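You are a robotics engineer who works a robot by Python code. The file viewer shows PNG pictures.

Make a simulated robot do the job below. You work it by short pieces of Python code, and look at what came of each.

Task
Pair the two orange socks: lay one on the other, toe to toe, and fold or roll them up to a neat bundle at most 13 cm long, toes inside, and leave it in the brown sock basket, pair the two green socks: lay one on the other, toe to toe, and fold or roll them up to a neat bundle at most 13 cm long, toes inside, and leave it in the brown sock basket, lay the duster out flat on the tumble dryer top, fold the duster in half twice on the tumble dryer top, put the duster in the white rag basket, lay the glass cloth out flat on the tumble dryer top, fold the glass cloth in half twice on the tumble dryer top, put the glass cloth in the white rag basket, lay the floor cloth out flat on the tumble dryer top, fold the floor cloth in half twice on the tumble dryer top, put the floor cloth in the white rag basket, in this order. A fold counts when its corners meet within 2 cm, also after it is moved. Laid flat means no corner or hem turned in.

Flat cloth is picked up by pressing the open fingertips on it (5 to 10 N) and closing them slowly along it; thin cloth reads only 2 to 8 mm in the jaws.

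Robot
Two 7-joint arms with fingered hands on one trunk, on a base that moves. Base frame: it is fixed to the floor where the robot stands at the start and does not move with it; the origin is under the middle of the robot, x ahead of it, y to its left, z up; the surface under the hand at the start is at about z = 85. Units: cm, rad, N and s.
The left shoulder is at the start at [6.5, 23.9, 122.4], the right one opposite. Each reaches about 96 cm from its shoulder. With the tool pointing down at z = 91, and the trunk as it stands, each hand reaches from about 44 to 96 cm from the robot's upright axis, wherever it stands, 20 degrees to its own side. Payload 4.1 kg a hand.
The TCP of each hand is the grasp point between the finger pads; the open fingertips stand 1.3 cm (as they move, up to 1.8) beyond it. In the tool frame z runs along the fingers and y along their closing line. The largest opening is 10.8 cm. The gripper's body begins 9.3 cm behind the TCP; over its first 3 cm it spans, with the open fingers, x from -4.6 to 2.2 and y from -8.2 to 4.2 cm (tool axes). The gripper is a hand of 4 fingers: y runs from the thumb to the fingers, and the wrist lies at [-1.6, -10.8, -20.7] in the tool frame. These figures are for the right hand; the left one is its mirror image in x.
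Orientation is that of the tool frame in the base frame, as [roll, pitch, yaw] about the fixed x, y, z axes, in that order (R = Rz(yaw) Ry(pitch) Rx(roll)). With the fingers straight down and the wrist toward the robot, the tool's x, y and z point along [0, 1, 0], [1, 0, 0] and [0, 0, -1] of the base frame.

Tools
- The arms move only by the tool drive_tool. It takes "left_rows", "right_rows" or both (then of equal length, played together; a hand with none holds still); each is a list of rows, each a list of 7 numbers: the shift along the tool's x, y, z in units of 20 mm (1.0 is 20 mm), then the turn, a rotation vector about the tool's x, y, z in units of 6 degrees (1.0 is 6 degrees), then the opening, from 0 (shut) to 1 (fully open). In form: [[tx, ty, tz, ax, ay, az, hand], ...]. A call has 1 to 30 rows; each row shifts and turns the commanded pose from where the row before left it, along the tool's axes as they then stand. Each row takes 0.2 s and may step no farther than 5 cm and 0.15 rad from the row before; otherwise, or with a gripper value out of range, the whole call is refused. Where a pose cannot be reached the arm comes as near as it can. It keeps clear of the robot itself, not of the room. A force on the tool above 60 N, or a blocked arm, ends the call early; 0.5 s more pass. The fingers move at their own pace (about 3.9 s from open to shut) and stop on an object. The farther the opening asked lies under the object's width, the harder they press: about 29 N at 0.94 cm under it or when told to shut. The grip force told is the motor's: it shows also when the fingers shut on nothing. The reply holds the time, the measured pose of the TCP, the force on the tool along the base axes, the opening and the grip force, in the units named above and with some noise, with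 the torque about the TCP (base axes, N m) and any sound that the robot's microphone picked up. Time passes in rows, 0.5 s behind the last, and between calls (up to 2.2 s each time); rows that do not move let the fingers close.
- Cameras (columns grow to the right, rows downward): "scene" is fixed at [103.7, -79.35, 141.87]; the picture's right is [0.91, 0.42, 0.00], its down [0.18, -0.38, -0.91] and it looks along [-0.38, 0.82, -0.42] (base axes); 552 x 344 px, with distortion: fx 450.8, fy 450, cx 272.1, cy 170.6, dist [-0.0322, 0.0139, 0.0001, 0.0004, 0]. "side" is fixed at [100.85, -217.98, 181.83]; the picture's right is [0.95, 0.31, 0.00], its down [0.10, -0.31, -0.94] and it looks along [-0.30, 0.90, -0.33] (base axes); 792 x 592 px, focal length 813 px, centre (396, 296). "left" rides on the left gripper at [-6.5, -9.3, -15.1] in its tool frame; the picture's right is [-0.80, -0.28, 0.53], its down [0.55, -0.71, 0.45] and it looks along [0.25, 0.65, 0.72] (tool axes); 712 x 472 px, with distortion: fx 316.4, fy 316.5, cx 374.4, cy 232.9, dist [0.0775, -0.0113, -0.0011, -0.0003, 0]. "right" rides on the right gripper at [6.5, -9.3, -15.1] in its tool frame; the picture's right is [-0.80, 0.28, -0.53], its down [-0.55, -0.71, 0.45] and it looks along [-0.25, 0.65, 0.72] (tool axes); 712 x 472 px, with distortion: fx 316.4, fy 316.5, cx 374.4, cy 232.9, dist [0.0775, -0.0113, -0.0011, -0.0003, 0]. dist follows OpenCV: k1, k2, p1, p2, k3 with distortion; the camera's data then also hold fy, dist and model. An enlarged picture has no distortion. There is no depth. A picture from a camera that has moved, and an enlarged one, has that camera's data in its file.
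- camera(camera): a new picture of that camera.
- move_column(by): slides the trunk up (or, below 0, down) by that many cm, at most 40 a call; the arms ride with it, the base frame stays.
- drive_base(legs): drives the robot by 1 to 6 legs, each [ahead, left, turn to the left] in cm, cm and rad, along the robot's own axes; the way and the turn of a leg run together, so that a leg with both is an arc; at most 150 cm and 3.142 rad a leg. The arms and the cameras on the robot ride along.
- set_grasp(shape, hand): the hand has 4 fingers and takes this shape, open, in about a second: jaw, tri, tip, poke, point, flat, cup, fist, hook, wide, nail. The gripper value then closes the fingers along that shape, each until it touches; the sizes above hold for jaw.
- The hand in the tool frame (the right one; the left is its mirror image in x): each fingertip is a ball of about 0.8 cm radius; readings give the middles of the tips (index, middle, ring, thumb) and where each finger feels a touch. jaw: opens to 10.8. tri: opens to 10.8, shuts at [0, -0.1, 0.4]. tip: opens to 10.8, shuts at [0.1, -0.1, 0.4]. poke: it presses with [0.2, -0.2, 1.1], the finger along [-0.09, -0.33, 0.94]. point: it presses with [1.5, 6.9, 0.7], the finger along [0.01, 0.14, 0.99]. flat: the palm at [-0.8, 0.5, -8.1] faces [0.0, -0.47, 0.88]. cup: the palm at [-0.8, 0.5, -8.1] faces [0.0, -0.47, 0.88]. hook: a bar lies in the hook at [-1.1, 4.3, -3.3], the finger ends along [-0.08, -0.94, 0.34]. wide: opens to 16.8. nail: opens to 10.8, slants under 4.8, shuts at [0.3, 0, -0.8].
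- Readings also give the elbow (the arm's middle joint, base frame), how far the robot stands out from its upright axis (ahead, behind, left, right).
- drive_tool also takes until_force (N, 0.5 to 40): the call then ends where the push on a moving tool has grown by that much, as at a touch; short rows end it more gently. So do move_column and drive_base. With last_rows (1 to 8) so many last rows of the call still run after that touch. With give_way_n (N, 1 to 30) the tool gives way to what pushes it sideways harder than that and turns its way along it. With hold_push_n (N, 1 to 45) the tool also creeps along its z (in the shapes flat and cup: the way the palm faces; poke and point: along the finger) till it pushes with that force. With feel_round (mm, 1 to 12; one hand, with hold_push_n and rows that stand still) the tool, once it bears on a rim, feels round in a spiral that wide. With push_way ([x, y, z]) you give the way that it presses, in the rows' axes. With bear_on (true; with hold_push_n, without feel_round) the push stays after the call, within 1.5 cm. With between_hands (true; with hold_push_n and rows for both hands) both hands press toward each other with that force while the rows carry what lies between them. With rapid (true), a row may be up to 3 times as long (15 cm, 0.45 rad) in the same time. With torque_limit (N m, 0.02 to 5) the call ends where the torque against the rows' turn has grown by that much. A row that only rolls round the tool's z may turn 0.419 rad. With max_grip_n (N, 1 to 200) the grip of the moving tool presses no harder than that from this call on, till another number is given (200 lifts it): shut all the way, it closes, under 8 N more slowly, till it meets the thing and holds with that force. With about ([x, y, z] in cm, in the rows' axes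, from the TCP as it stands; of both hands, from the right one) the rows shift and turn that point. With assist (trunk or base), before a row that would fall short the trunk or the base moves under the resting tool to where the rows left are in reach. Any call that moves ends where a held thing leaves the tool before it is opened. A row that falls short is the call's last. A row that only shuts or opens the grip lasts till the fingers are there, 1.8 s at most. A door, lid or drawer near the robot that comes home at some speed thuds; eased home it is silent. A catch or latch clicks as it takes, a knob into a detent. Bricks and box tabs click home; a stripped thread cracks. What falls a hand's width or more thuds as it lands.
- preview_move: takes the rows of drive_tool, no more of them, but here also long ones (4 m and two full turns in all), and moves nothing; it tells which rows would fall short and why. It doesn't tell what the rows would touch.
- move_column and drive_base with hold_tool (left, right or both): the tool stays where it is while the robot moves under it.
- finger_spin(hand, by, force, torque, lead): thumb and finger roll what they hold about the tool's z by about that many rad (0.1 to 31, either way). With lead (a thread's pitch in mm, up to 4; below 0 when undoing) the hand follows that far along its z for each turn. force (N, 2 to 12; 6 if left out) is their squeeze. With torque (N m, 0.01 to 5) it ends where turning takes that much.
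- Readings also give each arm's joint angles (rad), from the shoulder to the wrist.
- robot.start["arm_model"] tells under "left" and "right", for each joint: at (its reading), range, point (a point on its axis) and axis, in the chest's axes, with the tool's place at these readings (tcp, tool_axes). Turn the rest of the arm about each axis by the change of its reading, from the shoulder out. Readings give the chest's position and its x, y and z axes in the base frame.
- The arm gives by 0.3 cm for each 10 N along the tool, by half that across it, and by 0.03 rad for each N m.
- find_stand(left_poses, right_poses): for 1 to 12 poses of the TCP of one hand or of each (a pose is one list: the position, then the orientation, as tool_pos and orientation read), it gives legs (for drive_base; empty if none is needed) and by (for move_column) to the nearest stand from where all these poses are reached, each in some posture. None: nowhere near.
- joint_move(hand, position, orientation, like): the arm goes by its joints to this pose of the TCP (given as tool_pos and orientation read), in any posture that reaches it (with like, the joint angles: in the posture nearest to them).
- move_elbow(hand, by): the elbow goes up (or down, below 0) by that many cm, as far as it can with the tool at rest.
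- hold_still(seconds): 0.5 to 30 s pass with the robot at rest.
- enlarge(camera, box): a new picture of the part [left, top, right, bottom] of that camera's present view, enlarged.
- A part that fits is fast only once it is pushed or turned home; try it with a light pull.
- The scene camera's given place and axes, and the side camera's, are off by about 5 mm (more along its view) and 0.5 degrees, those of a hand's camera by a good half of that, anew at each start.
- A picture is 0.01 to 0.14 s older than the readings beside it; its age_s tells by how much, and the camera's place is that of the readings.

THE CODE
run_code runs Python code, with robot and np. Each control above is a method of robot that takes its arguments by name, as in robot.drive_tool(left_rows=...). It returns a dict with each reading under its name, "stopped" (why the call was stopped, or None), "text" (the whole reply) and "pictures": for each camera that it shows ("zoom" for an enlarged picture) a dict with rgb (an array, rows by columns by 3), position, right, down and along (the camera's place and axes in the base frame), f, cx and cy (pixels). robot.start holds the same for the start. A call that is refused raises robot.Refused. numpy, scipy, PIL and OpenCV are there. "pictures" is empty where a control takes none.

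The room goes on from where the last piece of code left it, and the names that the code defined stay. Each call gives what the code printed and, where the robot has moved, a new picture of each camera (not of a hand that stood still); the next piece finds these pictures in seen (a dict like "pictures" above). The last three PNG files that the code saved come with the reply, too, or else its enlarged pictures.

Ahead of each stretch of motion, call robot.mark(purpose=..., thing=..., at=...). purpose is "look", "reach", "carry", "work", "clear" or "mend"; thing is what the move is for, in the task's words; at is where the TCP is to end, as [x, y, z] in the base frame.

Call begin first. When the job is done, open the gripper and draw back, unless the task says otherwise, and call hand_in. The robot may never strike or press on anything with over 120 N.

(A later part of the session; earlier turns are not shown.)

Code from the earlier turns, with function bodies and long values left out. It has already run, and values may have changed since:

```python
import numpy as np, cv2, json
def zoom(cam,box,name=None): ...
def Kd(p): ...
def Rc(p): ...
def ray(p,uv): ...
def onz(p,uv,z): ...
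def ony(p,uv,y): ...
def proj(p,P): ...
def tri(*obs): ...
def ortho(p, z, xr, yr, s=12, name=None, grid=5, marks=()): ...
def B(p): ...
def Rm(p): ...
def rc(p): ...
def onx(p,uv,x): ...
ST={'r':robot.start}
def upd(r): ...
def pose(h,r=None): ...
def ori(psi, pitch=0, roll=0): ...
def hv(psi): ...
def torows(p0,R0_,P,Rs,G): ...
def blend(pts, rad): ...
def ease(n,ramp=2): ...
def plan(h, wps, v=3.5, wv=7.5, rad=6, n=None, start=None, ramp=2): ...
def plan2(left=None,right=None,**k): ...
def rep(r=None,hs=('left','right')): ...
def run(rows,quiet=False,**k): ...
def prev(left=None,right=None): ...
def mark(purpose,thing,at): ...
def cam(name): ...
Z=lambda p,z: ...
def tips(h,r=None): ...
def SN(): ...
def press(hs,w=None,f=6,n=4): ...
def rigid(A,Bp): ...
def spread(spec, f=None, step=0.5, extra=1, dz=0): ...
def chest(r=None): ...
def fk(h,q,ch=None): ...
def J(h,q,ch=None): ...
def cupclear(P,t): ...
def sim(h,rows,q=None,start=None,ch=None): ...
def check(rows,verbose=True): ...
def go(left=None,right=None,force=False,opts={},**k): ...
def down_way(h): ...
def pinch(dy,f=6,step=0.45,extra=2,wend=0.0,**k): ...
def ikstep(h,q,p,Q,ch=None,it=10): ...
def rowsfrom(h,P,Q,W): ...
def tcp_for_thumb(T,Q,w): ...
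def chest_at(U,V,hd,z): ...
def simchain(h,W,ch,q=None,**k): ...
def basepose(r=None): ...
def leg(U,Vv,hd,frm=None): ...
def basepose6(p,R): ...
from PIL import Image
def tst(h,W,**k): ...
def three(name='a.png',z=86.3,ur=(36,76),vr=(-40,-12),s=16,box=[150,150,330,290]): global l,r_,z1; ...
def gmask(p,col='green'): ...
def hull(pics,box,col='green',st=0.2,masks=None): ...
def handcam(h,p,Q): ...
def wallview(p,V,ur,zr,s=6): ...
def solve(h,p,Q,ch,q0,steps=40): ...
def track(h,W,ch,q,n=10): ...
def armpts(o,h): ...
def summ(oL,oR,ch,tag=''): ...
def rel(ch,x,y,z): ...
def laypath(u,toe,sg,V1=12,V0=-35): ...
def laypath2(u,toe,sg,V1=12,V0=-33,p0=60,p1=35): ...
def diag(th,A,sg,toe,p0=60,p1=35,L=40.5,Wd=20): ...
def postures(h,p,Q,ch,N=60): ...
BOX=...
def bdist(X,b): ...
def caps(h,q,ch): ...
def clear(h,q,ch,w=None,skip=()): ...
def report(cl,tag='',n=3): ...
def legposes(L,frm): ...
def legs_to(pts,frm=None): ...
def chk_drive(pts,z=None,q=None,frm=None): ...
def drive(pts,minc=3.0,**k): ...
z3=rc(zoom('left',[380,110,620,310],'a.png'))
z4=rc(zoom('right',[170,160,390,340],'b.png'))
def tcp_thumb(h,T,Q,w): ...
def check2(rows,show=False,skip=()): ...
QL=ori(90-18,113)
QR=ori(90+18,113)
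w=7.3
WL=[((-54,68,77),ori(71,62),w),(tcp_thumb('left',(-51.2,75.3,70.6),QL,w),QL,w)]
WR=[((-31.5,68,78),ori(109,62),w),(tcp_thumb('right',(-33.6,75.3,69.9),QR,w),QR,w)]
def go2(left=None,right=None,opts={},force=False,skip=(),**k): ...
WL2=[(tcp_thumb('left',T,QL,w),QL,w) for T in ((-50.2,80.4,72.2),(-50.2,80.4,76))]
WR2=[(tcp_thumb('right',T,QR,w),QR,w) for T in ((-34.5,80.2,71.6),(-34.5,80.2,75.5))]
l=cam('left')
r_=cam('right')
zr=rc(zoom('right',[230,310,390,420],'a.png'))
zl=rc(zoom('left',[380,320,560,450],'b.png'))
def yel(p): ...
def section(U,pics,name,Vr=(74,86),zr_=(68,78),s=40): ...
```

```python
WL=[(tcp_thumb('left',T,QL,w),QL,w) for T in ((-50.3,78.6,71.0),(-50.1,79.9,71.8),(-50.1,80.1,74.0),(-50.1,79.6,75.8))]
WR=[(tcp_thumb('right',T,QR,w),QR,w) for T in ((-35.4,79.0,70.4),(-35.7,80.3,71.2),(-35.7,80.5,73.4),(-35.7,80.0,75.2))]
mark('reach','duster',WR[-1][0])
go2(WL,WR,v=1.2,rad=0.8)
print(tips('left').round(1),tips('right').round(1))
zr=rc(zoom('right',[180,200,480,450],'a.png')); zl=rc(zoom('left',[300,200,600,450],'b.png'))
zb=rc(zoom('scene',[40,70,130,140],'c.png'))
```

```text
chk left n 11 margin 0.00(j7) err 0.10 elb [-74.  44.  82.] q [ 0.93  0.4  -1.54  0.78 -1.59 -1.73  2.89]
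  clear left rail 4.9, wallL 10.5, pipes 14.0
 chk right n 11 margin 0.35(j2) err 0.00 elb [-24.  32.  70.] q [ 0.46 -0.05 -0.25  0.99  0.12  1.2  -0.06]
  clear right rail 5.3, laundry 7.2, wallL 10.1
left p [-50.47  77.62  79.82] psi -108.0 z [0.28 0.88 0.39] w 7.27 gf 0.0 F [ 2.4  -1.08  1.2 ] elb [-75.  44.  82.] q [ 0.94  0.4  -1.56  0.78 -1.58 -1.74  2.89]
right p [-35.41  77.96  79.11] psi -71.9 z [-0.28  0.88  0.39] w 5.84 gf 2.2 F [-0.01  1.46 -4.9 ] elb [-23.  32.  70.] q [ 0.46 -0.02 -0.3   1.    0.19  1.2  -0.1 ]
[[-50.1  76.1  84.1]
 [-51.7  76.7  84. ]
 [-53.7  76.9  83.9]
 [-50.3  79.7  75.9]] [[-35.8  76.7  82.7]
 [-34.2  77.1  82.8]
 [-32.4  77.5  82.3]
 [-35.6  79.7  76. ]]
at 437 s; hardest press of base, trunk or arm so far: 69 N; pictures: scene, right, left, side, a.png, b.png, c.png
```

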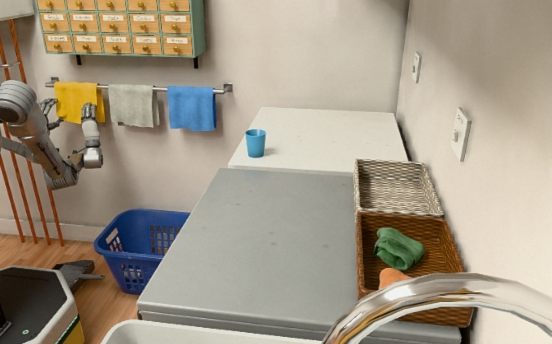

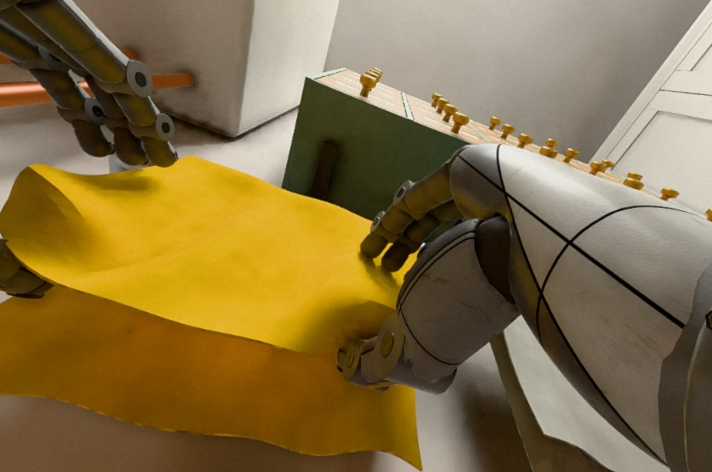

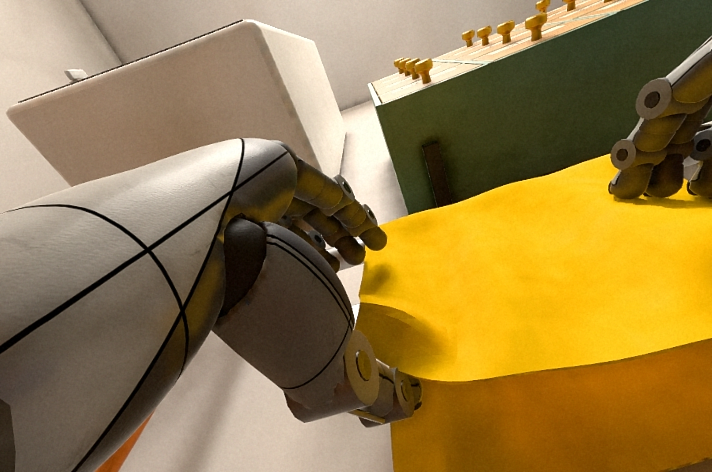

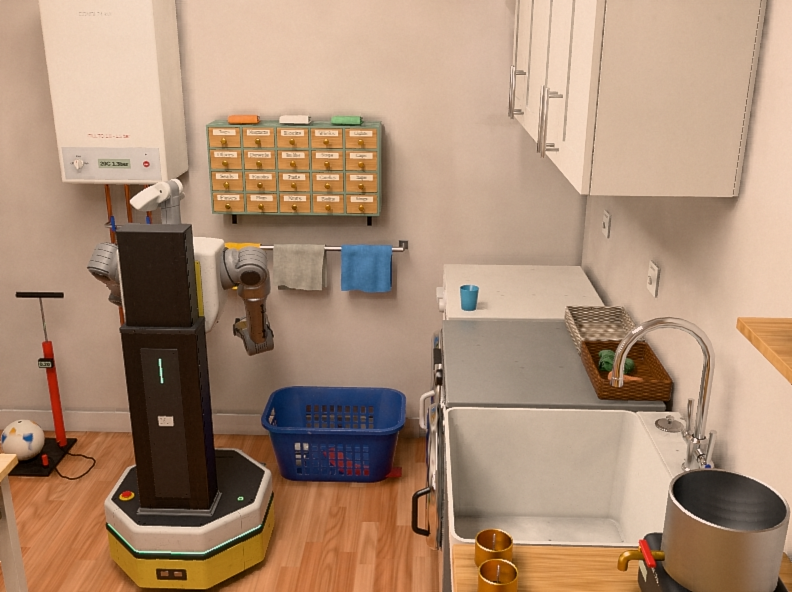

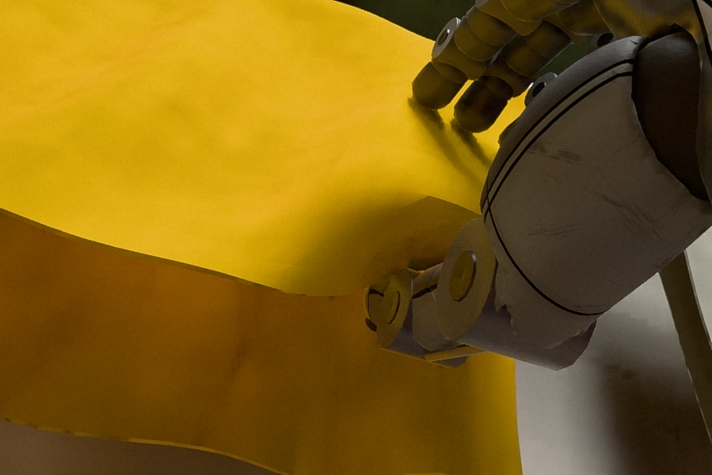

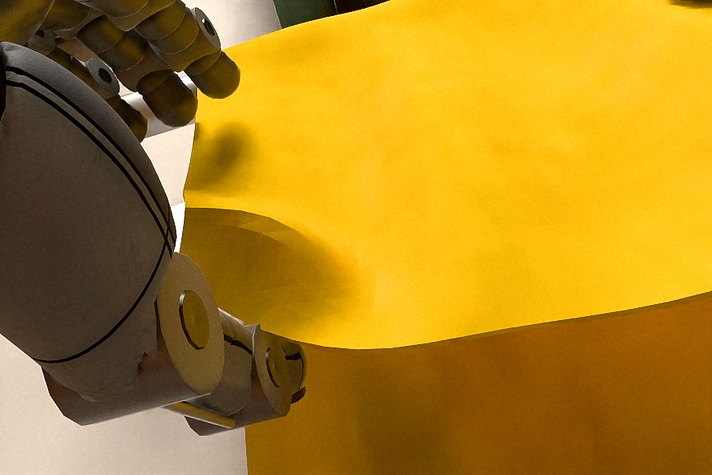

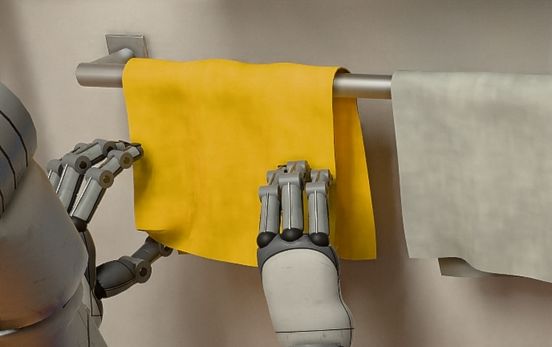

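```python
print(ST['r']['text'][-900:])
wl,wr=7.3,7.3
WL=[(tcp_thumb('left',T,QL,wl),QL,wl) for T in ((-50.2,75,75.3),(-50.2,70.5,76.6))]
WR=[(tcp_thumb('right',T,QR,wr),QR,wr) for T in ((-35.7,75.4,74.7),(-35.7,70.9,76.0))]
mark('work','duster',WR[-1][0])
go2(WL,WR,v=1.3,rad=2)
print(tips('left').round(1),tips('right').round(1))
zr=rc(zoom('right',[180,200,480,450],'a.png')); zl=rc(zoom('left',[300,200,600,450],'b.png'))
zb=rc(zoom('scene',[35,70,125,140],'c.png'))
```

```text
22.7, 82.1]
right_tool_pos: [-55.07, 65.57, 79.11]
right_orientation: [1.169, -0.001, -2.555]
right_contact_force: [-0.4, 1.4, -4.9]
right_moment: [1.04, 0.43, -0.08]
right_width: 5.84
right_grasp_force: 2.2
right_shape: jaw
right_fingertips: [[0.78, 3.68, 0.43], [-0.84, 3.91, 0.36], [-2.71, 3.5, 0.01], [-0.36, -3.54, 0.3]]
right_joint angles: [0.463, -0.019, -0.305, 1.004, 0.19, 1.201, -0.098]
right_elbow: [-30.7, 24.5, 69.6]
left joints allow a turn about the tool's z of: [4.712, 0.0]
right joints allow a turn about the tool's z of: [0.524, -5.934]
trunk travel left (down, up): [-53.4, 40.6]
robot x, y, heading: [-43.19, -6.97, 1.848]
stands out: [76.0, 29.0, 39.0, 31.0]
chest position: [-43.28, -6.52, 102.69]
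chest axes: [[-0.2764, 0.961, -0.0044], [-0.961, -0.2764, -0.0004], [-0.0016, 0.0041, 1.0]]
hardest press of base, trunk or arm so far: 69 N
stops so far: 3, the hardest at 64 N
 chk left n 10 margin 0.13(j7) err 0.00 elb [-80.  43.  83.] q [ 0.89  0.55 -1.61  1.2  -1.65 -1.8   2.61]
  clear left rail 5.0, wallL 11.3, pipes 14.4
 chk right n 10 margin 0.37(j2) err 0.00 elb [-22.  22.  66.] q [ 0.19 -0.03 -0.34  1.4   0.08  1.05 -0.1 ]
  clear right rail 5.6, wallL 11.0, laundry 12.0
left p [-50.57  68.45  80.66] psi -108.1 z [0.29 0.87 0.39] w 7.27 gf 0.1 F [ 1.83 -0.51  0.5 ] elb [-81.  42.  82.] q [ 0.86  0.55 -1.55  1.19 -1.69 -1.77  2.62]
right p [-35.34  68.85  80.12] psi -72.0 z [-0.28  0.88  0.39] w 7.46 gf 0.0 F [ 0.54  1.93 -3.  ] elb [-20.  23.  66.] q [ 0.2   0.04 -0.43  1.42  0.22  1.05 -0.2 ]
[[-50.2  66.9  84.9]
 [-51.8  67.5  84.9]
 [-53.8  67.7  84.8]
 [-50.4  70.5  76.7]] [[-35.7  67.4  84.3]
 [-34.   67.8  84.3]
 [-32.2  68.   84.2]
 [-35.5  70.9  76.1]]
at 441 s; hardest press of base, trunk or arm so far: 69 N; pictures: scene, right, left, side, a.png, b.png, c.png
```

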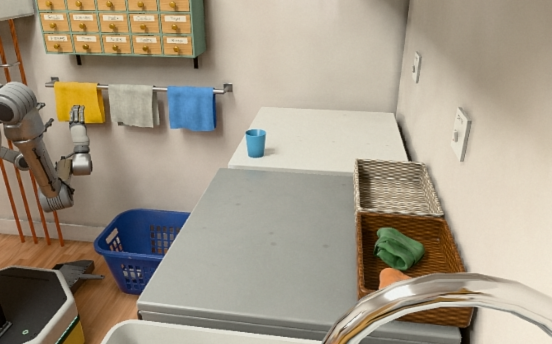

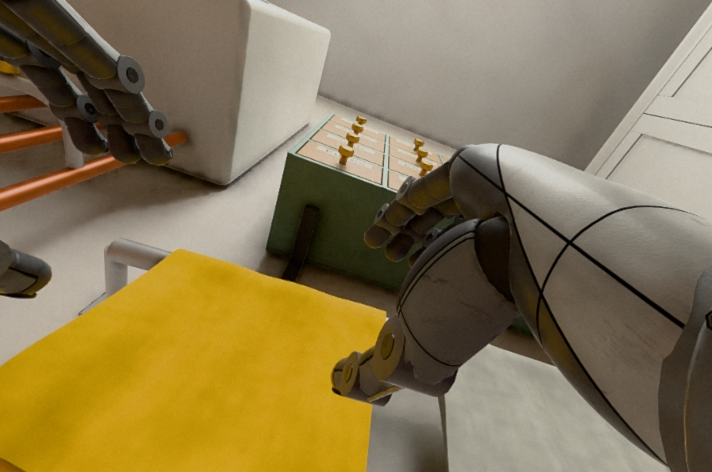

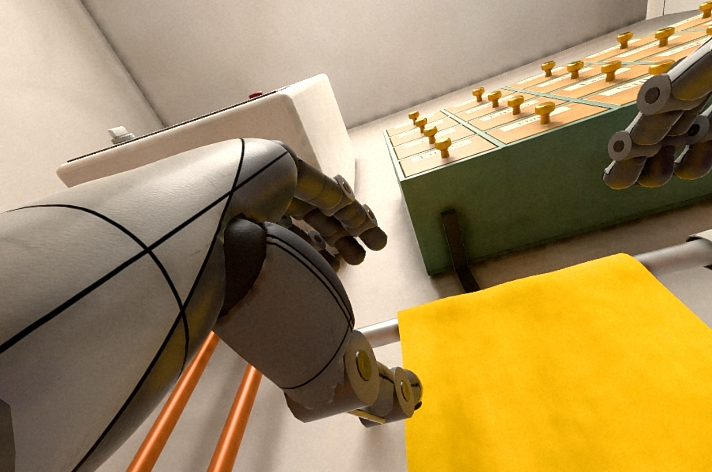

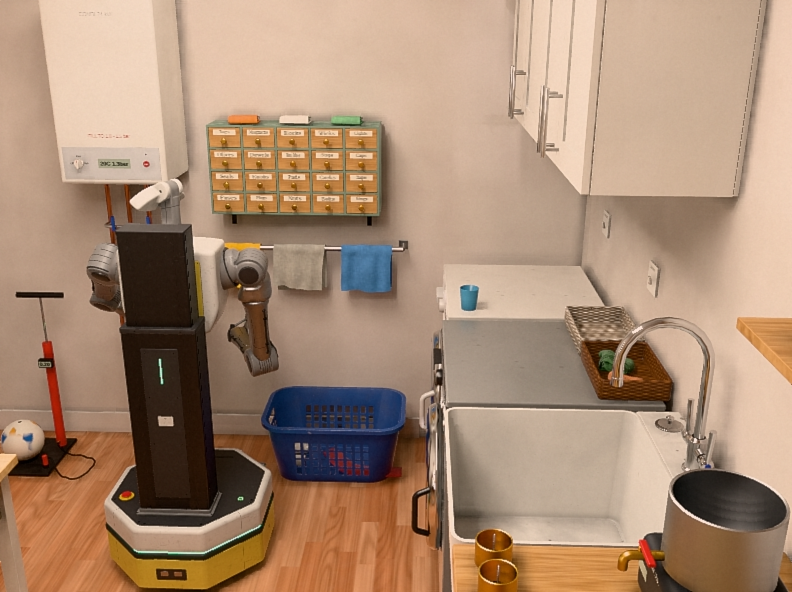

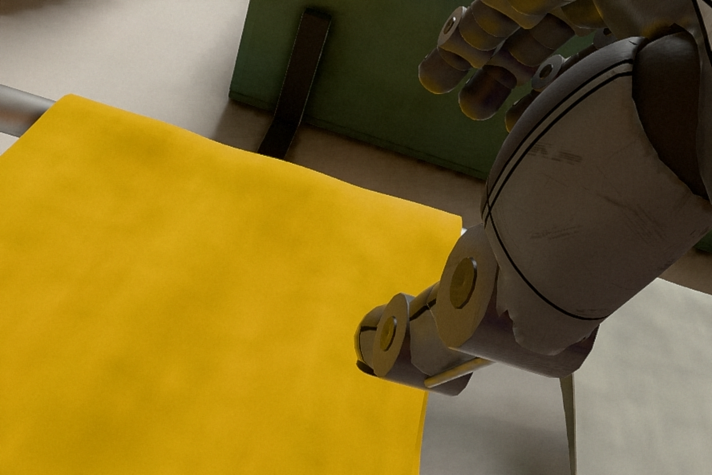

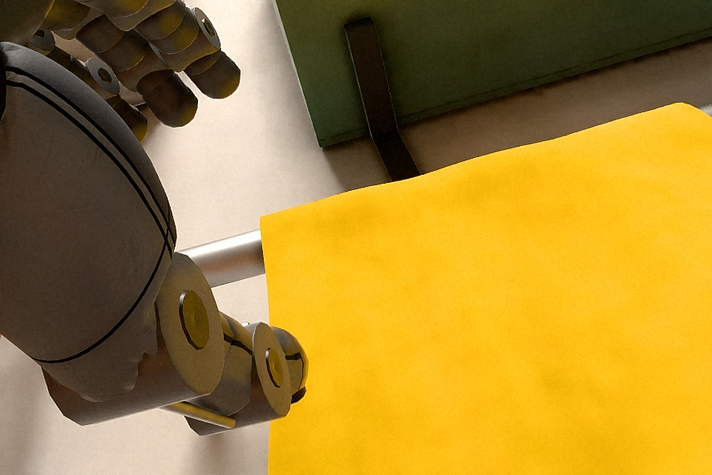

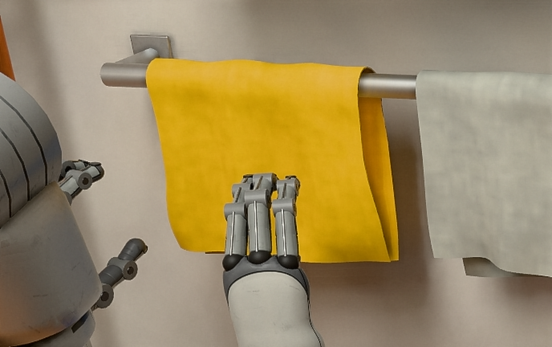

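```python
s=cam('scene'); sd=cam('side')
print('laundry rim',tri((s,(94,246)),(sd,(262,420))),tri((s,(128,211)),(sd,(277,388))))
zb=rc(zoom('scene',[35,70,125,140],'c.png'))
qL=np.array(ST['r']['left_joint angles']); qR=np.array(ST['r']['right_joint angles'])
for dz in (-12,-18):
  for pit in (128,136):
    c,C=chest(); ch=(c+[0,0,dz],C); w=3.6
    Q1=ori(72,pit); Q2=ori(108,pit)
    a=track('left',[pose('left'),(tcp_thumb('left',(-50.2,79,70),Q1,w),Q1),(tcp_thumb('left',(-50.2,79.7,76),Q1,w),Q1)],ch,qL)
    b=track('right',[pose('right'),(tcp_thumb('right',(-35.5,79,70),Q2,w),Q2),(tcp_thumb('right',(-35.5,79.7,76),Q2,w),Q2)],ch,qR)
    summ(a,b,ch,'dz %d pitch %d'%(dz,pit)); print('  ',a[19][0],a[19][1][3].round(0),a[19][1][5].round(0),b[19][0],b[19][1][3].round(0),b[19][1][5].round(0))
```

```text
laundry rim (array([-26.95,  48.  ,  28.46]), [1.79, 1.79]) (array([-27.93,  83.8 ,  25.56]), [1.51, 1.51])
dz -12 pitch 128 | L err 0.7 mg 0.00(j7) cup 108 | R err 0.0 mg 0.40(j2) cup 68 | arms 7
   [ 0.99  0.29 -1.55  0.54 -1.57 -1.94  3.  ] [-70.  45.  71.] [-55.  68.  51.] [ 0.63  0.01 -0.42  0.81  0.34  1.53 -0.15] [-23.  37.  61.] [-31.  69.  51.]
dz -12 pitch 136 | L err 2.9 mg 0.00(j6) cup 108 | R err 0.0 mg 0.06(j6) cup 68 | arms 6
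   [ 0.97  0.25 -1.45  0.47 -1.68 -2.01  3.  ] [-69.  45.  70.] [-54.  68.  51.] [ 0.87 -0.06 -0.5   0.29  0.49  1.94 -0.08] [-28.  43.  67.] [-31.  71.  49.]
dz -18 pitch 128 | L err 0.0 mg 0.10(j7) cup 108 | R err 0.0 mg 0.37(j2) cup 68 | arms 7
   [ 1.02  0.4  -1.43  0.76 -1.68 -1.84  2.9 ] [-74.  46.  67.] [-55.  69.  51.] [ 0.58  0.03 -0.37  1.07  0.3   1.31 -0.17] [-22.  36.  54.] [-31.  69.  51.]
dz -18 pitch 136 | L err 0.5 mg 0.00(j7) cup 108 | R err 0.0 mg 0.37(j2) cup 68 | arms 6
   [ 1.06  0.3  -1.53  0.55 -1.57 -2.01  3.  ] [-70.  47.  67.] [-54.  71.  49.] [ 0.7   0.01 -0.39  0.83  0.33  1.58 -0.15] [-23.  39.  57.] [-31.  71.  49.]
at 442 s; hardest press of base, trunk or arm so far: 69 N; pictures: c.png
```

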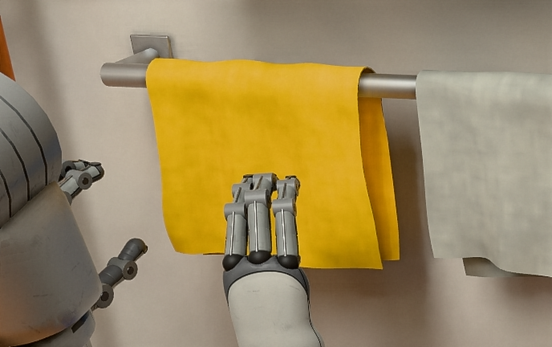

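```python
BOX['laundry']=((-31,29),(45,90),(0,33))
for dz in (-14,-19):
  for pit,ro,toe in ((128,20,0),(128,14,0),(134,18,0),(130,15,-6)):
    c,C=chest(); ch=(c+[0,0,dz],C); w=3.6
    Q1=ori(90-toe,pit,-ro); Q2=ori(90+toe,pit,ro)
    a=track('left',[pose('left'),(tcp_thumb('left',(-50.2,79,70),Q1,w),Q1),(tcp_thumb('left',(-50.2,79.7,76),Q1,w),Q1)],ch,qL)
    b=track('right',[pose('right'),(tcp_thumb('right',(-35.0,79,70),Q2,w),Q2),(tcp_thumb('right',(-35.0,79.7,76),Q2,w),Q2)],ch,qR)
    summ(a[10:],b[10:],ch,'dz %d pitch %d roll %d toe %d'%(dz,pit,ro,toe)); print('  ',a[19][0],a[19][1][3].round(0),a[19][1][5].round(0),b[19][0],b[19][1][3].round(0),b[19][1][5].round(0))
```

```text
dz -14 pitch 128 roll 20 toe 0 | L err 0.0 mg 0.14(j7) cup 109 | R err 0.0 mg 0.42(j2) cup 67 | arms 10
   [ 1.02  0.4  -1.51  0.66 -1.78 -1.82  2.86] [-74.  46.  71.] [-59.  69.  52.] [ 0.59  0.12 -0.45  0.95  0.22  1.39 -0.21] [-19.  36.  58.] [-26.  69.  52.]
dz -14 pitch 128 roll 14 toe 0 | L err 0.0 mg 0.16(j6) cup 109 | R err 0.0 mg 0.41(j2) cup 68 | arms 9
   [ 1.    0.37 -1.48  0.65 -1.74 -1.84  2.79] [-73.  46.  70.] [-57.  68.  51.] [ 0.58  0.06 -0.4   0.95  0.23  1.39 -0.28] [-21.  36.  58.] [-28.  68.  51.]
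dz -14 pitch 134 roll 18 toe 0 | L err 0.0 mg 0.07(j6) cup 109 | R err 0.0 mg 0.42(j2) cup 67 | arms 9
   [ 1.02  0.29 -1.48  0.44 -1.8  -1.94  2.93] [-70.  46.  70.] [-58.  71.  51.] [ 0.67  0.09 -0.46  0.77  0.23  1.59 -0.25] [-21.  39.  60.] [-27.  71.  51.]
dz -14 pitch 130 roll 15 toe -6 | L err 0.0 mg 0.15(j6) cup 109 | R err 0.0 mg 0.40(j2) cup 68 | arms 8
   [ 1.    0.34 -1.48  0.62 -1.75 -1.86  2.7 ] [-72.  46.  70.] [-56.  68.  51.] [ 0.59  0.04 -0.39  0.92  0.21  1.43 -0.37] [-22.  36.  58.] [-29.  68.  51.]
dz -19 pitch 128 roll 20 toe 0 | L err 0.0 mg 0.23(j7) cup 109 | R err 0.0 mg 0.39(j2) cup 66 | arms 10
   [ 1.08  0.5  -1.51  0.86 -1.77 -1.75  2.77] [-77.  47.  69.] [-59.  69.  52.] [ 0.57  0.14 -0.42  1.13  0.21  1.23 -0.2 ] [-18.  36.  53.] [-26.  69.  52.]
dz -19 pitch 128 roll 14 toe 0 | L err 0.0 mg 0.23(j6) cup 109 | R err 0.0 mg 0.38(j2) cup 68 | arms 9
   [ 1.06  0.47 -1.48  0.86 -1.73 -1.77  2.69] [-76.  47.  68.] [-57.  68.  51.] [ 0.56  0.07 -0.37  1.14  0.22  1.23 -0.28] [-20.  35.  53.] [-28.  68.  51.]
dz -19 pitch 134 roll 18 toe 0 | L err 0.0 mg 0.16(j6) cup 109 | R err 0.0 mg 0.39(j2) cup 67 | arms 9
   [ 1.07  0.43 -1.48  0.7  -1.8  -1.85  2.8 ] [-74.  47.  68.] [-58.  71.  51.] [ 0.64  0.12 -0.42  0.99  0.21  1.41 -0.24] [-19.  38.  55.] [-27.  71.  51.]
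dz -19 pitch 130 roll 15 toe -6 | L err 0.0 mg 0.22(j6) cup 109 | R err 0.0 mg 0.38(j2) cup 68 | arms 8
   [ 1.05  0.45 -1.47  0.83 -1.74 -1.79  2.6 ] [-75.  47.  68.] [-56.  68.  51.] [ 0.57  0.05 -0.35  1.11  0.19  1.26 -0.37] [-21.  35.  53.] [-29.  68.  51.]
at 442 s; hardest press of base, trunk or arm so far: 69 N; pictures: none, as the robot has not moved
```

```python
mark('mend','duster',(-35,75,73))
r=upd(robot.move_column(by=-16,hold_tool='both')); rep(); print(chest()[0],r['stopped'])
if not r['stopped']:
    w=3.8; QL=ori(90,130,-17); QR=ori(90,130,17)
    WL=[(tcp_thumb('left',(-50.6,77.5,69.8),QL,w),QL,w)]; WR=[(tcp_thumb('right',(-35.0,77.8,69.2),QR,w),QR,w)]
    go2(WL,WR,v=2,wv=5,n=9)
    l=cam('left'); r_=cam('right'); print(tips('left').round(1),tips('right').round(1))
    zr=rc(zoom('right',[180,200,480,450],'a.png')); zl=rc(zoom('left',[300,200,600,450],'b.png'))
```

```text
left p [-50.55  68.47  80.71] psi -108.1 z [0.29 0.87 0.39] w 7.27 gf 0.0 F [ 0.97 -1.72  3.  ] elb [-86.  44.  74.] q [ 1.03  0.75 -1.48  1.61 -1.57 -1.59  2.41]
right p [-35.34  68.82  80.24] psi -71.9 z [-0.28  0.88  0.39] w 7.46 gf 0.0 F [ 0.22  0.77 -2.8 ] elb [-22.  24.  50.] q [ 0.24 -0.02 -0.34  1.84  0.2   0.56 -0.22]
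[-43.45   5.23  86.78] None
 chk left n 9 margin 0.17(j6) err 0.00 elb [-76.  46.  70.] q [ 1.02  0.45 -1.5   0.81 -1.79 -1.84  2.73]
  clear left pipes 11.2, rail 11.4, wallL 13.2
 chk right n 9 margin 0.40(j2) err 0.00 elb [-19.  35.  56.] q [ 0.55  0.1  -0.42  1.04  0.21  1.37 -0.26]
  clear right laundry 10.6, rail 11.3, wallL 12.8
left p [-50.58  75.42  71.66] psi -89.9 z [0.29 0.73 0.62] w 3.71 gf 0.0 F [ 1.72 -3.49  2.1 ] elb [-76.  46.  70.] q [ 1.01  0.46 -1.48  0.81 -1.81 -1.83  2.73]
right p [-35.01  75.84  70.98] psi -89.8 z [-0.3   0.73  0.61] w 3.99 gf 0.0 F [-0.67  2.06 -1.2 ] elb [-19.  35.  56.] q [ 0.55  0.1  -0.42  1.04  0.2   1.37 -0.25]
[[-49.7  73.8  73.8]
 [-51.4  74.2  74.2]
 [-53.3  74.3  74.2]
 [-50.6  77.4  69.9]] [[-35.8  74.3  73.1]
 [-34.2  74.7  73.4]
 [-32.4  74.7  73.6]
 [-34.9  77.8  69.1]]
at 447 s; hardest press of base, trunk or arm so far: 69 N; pictures: scene, right, left, side, a.png, b.png
```

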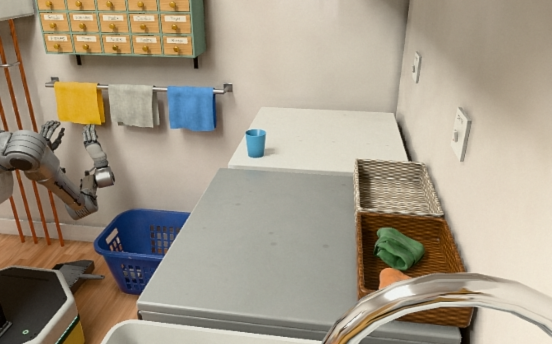

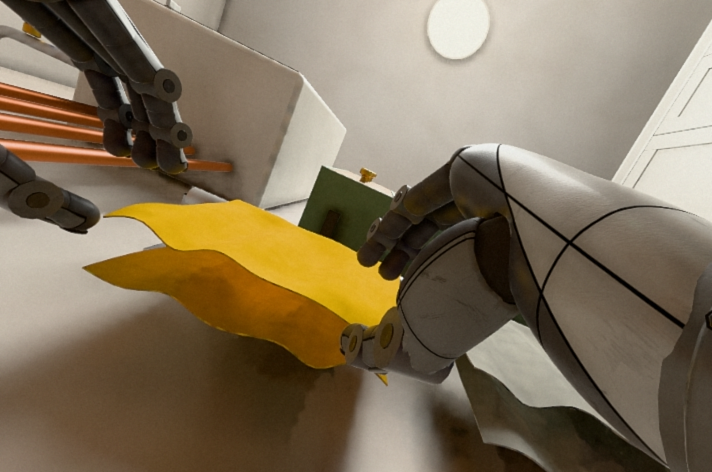

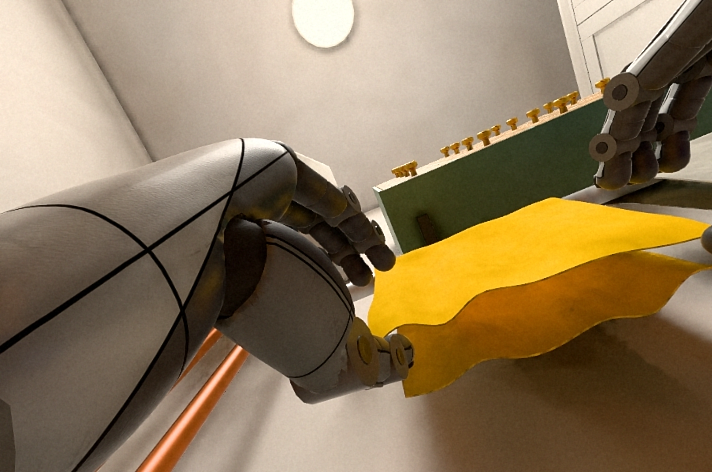

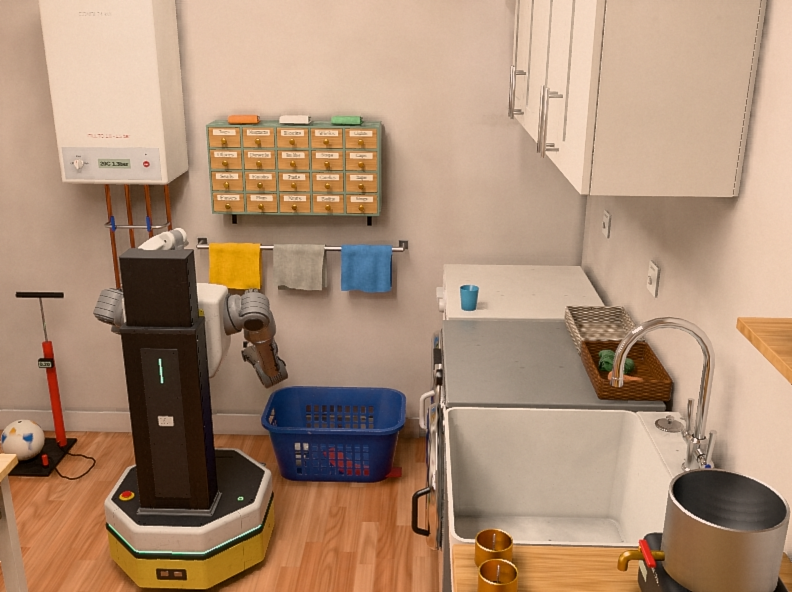

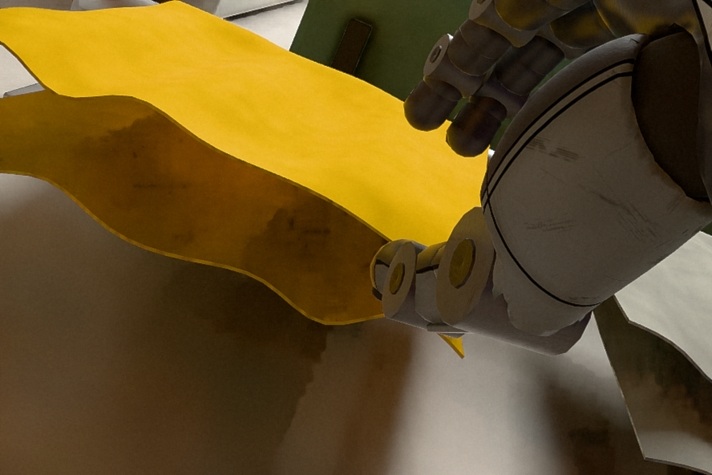

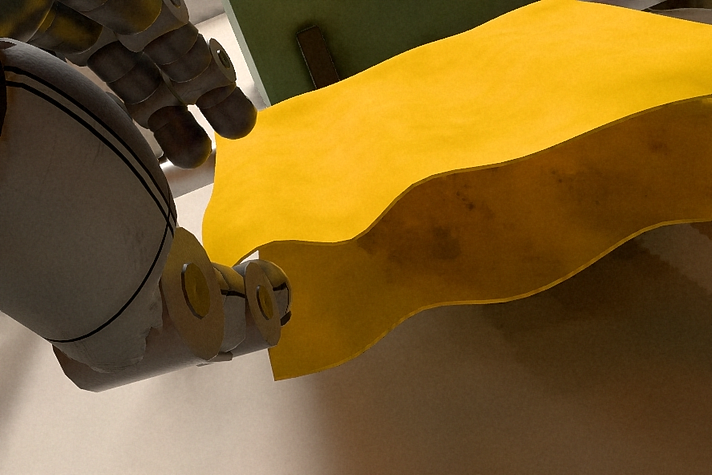

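```python
print('BL',tri((l,(406,397)),(r_,(83,267))),'kink',tri((zl,(345,242)),(zr,(62,96))),'bump',tri((zl,(412,185)),(zr,(140,98))))
zb=rc(zoom('scene',[45,75,115,135],'b.png'))
Image.fromarray(np.hstack([ortho(p,72.6,(-56,-28),(72,86),28,grid=2,marks=[tips(h)[3][:2] for h in ('left','right')]) for p in (l,r_)])).save('a.png')
```

```text
BL (array([-51.41,  81.43,  71.62]), [0.32, 0.32]) kink (array([-47.69,  79.08,  73.34]), [0.28, 0.28]) bump (array([-45.01,  77.93,  72.97]), [0.3, 0.3])
at 447 s; hardest press of base, trunk or arm so far: 69 N; pictures: b.png, a.png
```

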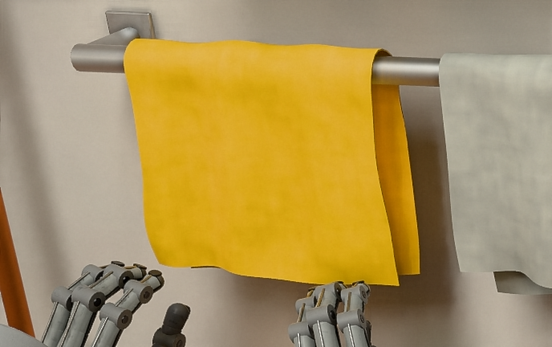

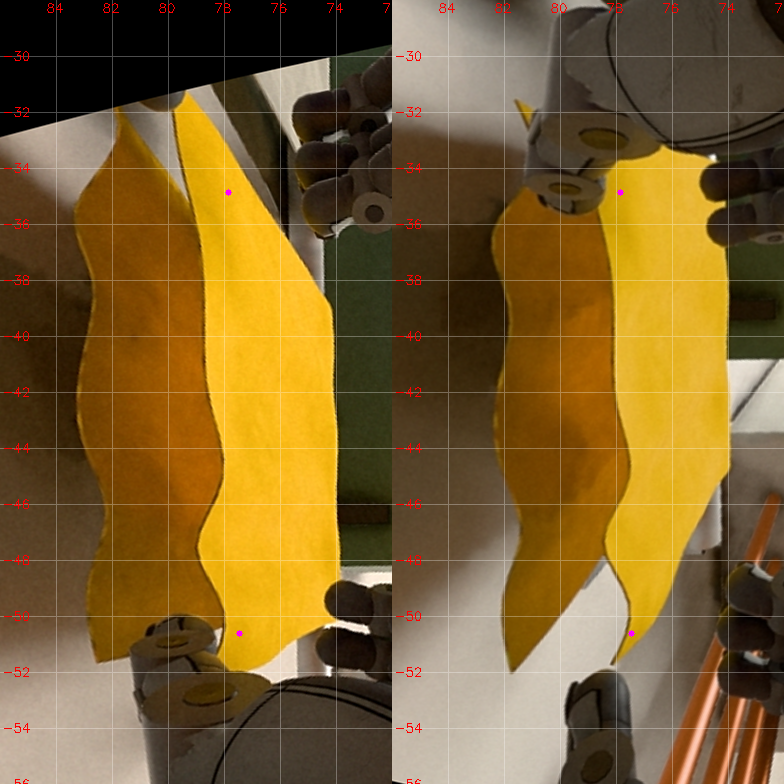

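```python
def hookrows(TL,TR,QL,QR,ws):
    rows={}
    for h,Ts,Q in (('left',TL,QL),('right',TR,QR)):
        rows.update(rowsfrom(h,[tcp_thumb(h,T,Q,max(w_,0.2)) for T,w_ in zip(Ts,ws)],Q,ws))
    return rows
def hookpath(U,Vm,zh,T0):
    P=[T0+(np.array([U,Vm,zh-2.2])-T0)*t for t in (0.3,0.7,1)]+[(U,Vm+.1,zh-1.1),(U,Vm+.1,zh),(U,Vm+.1,zh+1.1),(U,Vm,zh+2.1),(U,Vm-.1,zh+2.7)]
    return P+[(U,Vm-.1-.9*t,zh+2.7+.2*t) for t in np.linspace(0,1,7)[1:]]+[(U,Vm-1,zh+2.9)]*2
ws=[3.8]*8+list(np.linspace(3.8,0,7)[1:])+[0,0]
rows=hookrows(hookpath(-50.1,80.0,73.1,tips('left')[3]),hookpath(-34.3,80.4,72.4,tips('right')[3]),QL,QR,ws)
mark('work','duster',(-34.3,78.7,75.8))
ok=check2(rows); t=robot.preview_move(**rows)['text']; print(t[:200])
if ok and 'every row' in t: run(rows,max_grip_n=12)
zr=rc(zoom('right',[180,180,480,430],'a.png')); zl=rc(zoom('left',[300,180,600,430],'b.png'))
zb=rc(zoom('scene',[45,75,115,135],'c.png'))
```

```text
chk left n 16 margin 0.19(j6) err 0.00 elb [-76.  48.  72.] q [ 1.08  0.48 -1.46  0.82 -1.78 -1.76  2.75]
  clear left rail 8.4, pipes 9.1, wallL 10.5
 chk right n 16 margin 0.50(j2) err 0.00 elb [-19.  37.  57.] q [ 0.62  0.12 -0.38  1.07  0.23  1.28 -0.23]
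  clear right rail 9.0, wallL 10.1, laundry 10.8
every row is in reach
left fingertips at the last pose, as now bent (base frame): [[-68.1, 60.6, 78.8], [-69.9, 60.5, 79.1], [-71.7, 60.1, 79.1], [-70.1, 63.7, 74.7]]
right fingertips at the last pose
left p [-50.22  78.22  76.49] psi -89.8 z [0.29 0.73 0.61] w 1.18 gf 12.2 F [ 0.83 -3.35  2.2 ] elb [-76.  48.  72.] q [ 1.08  0.48 -1.45  0.82 -1.78 -1.75  2.75]
right p [-34.21  78.6   75.86] psi -90.3 z [-0.29  0.74  0.61] w 1.16 gf 11.6 F [-0.1   2.62 -1.7 ] elb [-19.  37.  57.] q [ 0.62  0.12 -0.38  1.07  0.22  1.28 -0.23]
at 452 s; hardest press of base, trunk or arm so far: 69 N; pictures: scene, right, left, side, a.png, b.png, c.png
```

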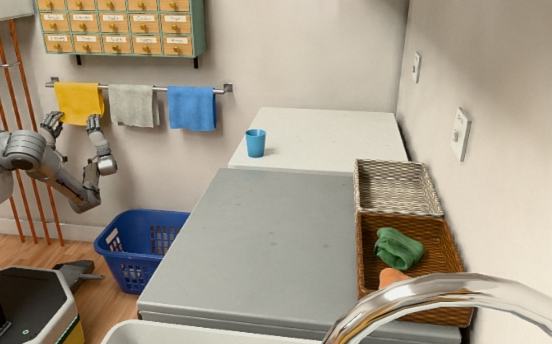

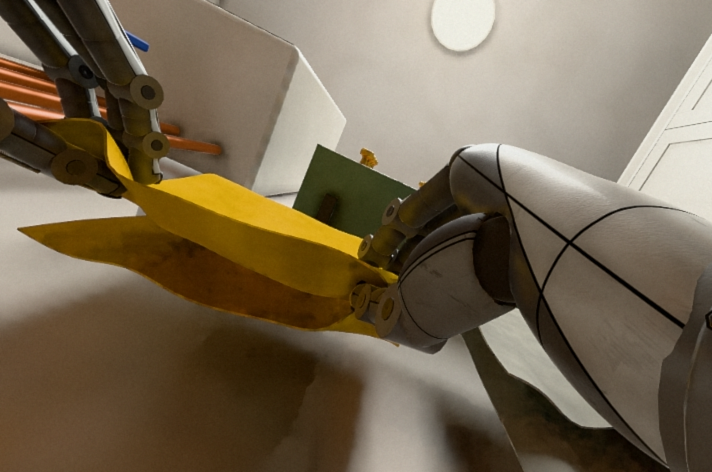

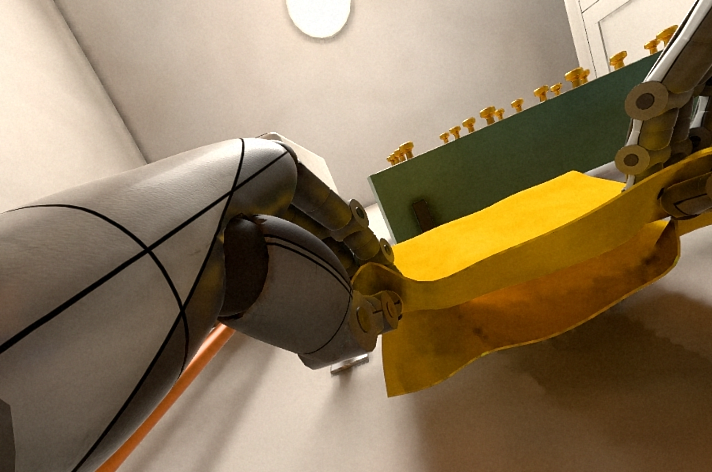

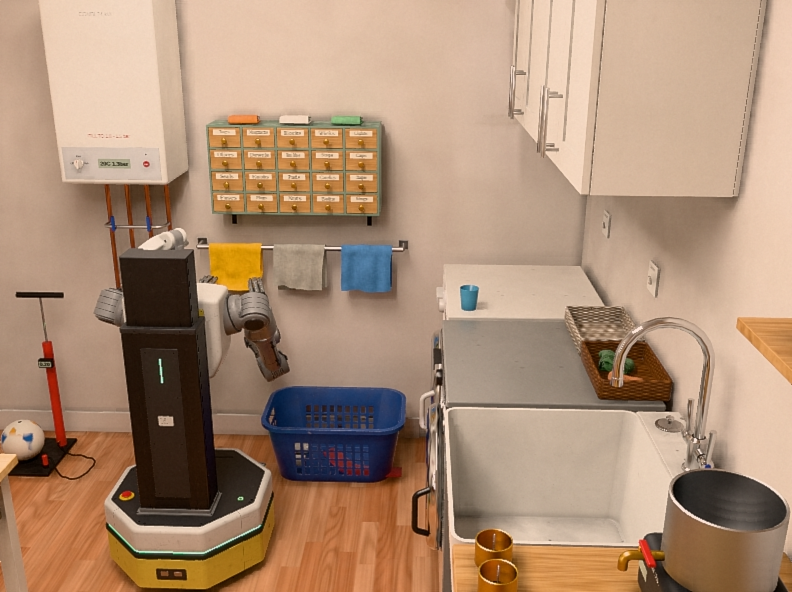

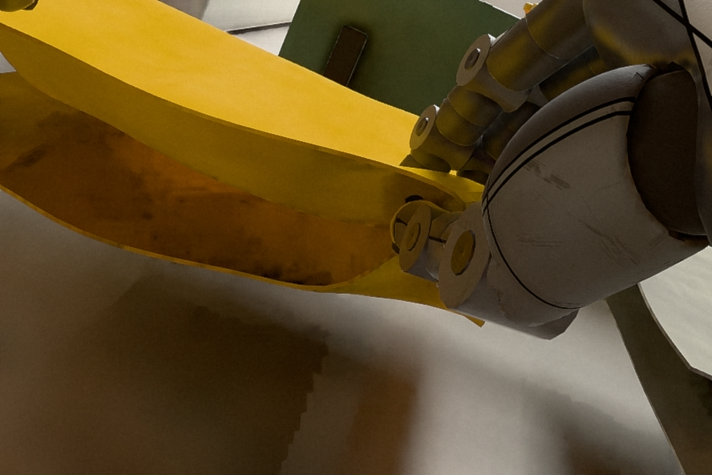

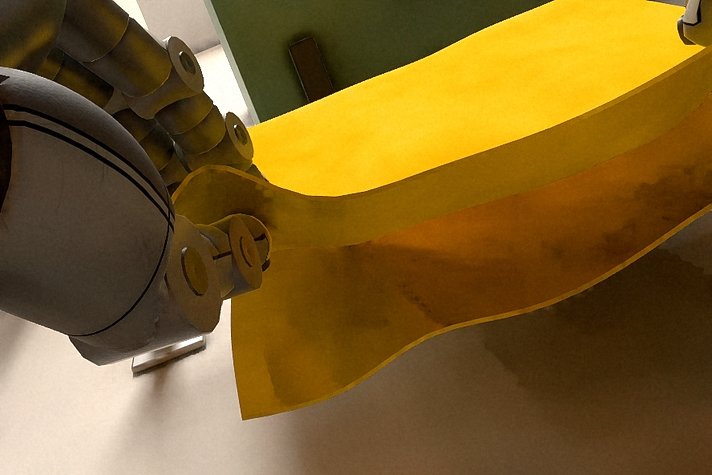

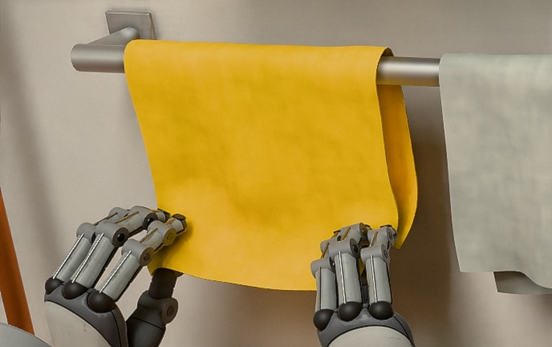

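```python
mark('carry','duster',(52,-7,127))
WL=[((-50.4,73,78.5),ori(90,112,-17)),((-50.4,70,84),ori(90,88,-17)),((-50.4,71,88),ori(90,68,-17))]
WR=[((-34.0,73,78.2),ori(90,112,17)),((-34.0,70,84),ori(90,88,17)),((-34.0,71,88),ori(90,68,17))]
r=go2(WL,WR,v=2.5,wv=6,rad=3)
zb=rc(zoom('scene',[30,65,130,145],'c.png'))
if r and not r['stopped']:
    ok=drive([(-42,-32,88)]); rep()
    zb=rc(zoom('scene',[0,70,150,250],'b.png'))
```

```text
chk left n 13 margin 0.29(j6) err 0.00 elb [-91.  43.  84.] q [ 1.18  0.97 -1.29  2.18 -0.54 -1.24  1.9 ]
  clear left rail 6.0, cabinet 9.1, pipes 9.9
 chk right n 13 margin 0.13(j2) err 0.00 elb [-32.  32.  56.] q [ 0.55 -0.27 -0.07  2.27 -0.08 -0.95 -0.02]
  clear right rail 6.1, brackets 7.9, cabinet 9.2
left p [-50.43  71.04  88.05] psi 89.3 z [ 0.29  0.88 -0.36] w 0.77 gf 12.1 F [ 2.61 -0.31  0.2 ] elb [-91.  43.  84.] q [ 1.21  0.98 -1.33  2.18 -0.53 -1.24  1.93]
right p [-34.02  70.89  87.96] psi 90.1 z [-0.29  0.89 -0.36] w 0.76 gf 12.1 F [ 1.45  1.46 -3.3 ] elb [-16.  36.  56.] q [ 0.55  0.19 -0.36  2.23 -0.3  -0.91  0.63]
  clear left rail 7.6, cabinet 9.4, brackets 11.6
  clear right rail 7.9, brackets 9.3, cabinet 9.6
  base U max -42.0 V max 3.0
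base [-41.9 -31.2  88. ] 3.2 s None
left p [-46.18  34.96  88.02] psi 87.2 z [ 0.33  0.87 -0.36] w 0.77 gf 12.0 F [ 1.72 -0.17  0.4 ] elb [-88.   9.  84.] q [ 1.21  0.98 -1.33  2.18 -0.54 -1.25  1.93]
right p [-29.83  34.18  87.97] psi 88.0 z [-0.26  0.9  -0.35] w 0.74 gf 12.1 F [ 1.82  0.95 -2.6 ] elb [-13.  -2.  56.] q [ 0.55  0.19 -0.36  2.23 -0.3  -0.91  0.63]
at 459 s; hardest press of base, trunk or arm so far: 69 N; pictures: scene, right, left, side, c.png, b.png
```

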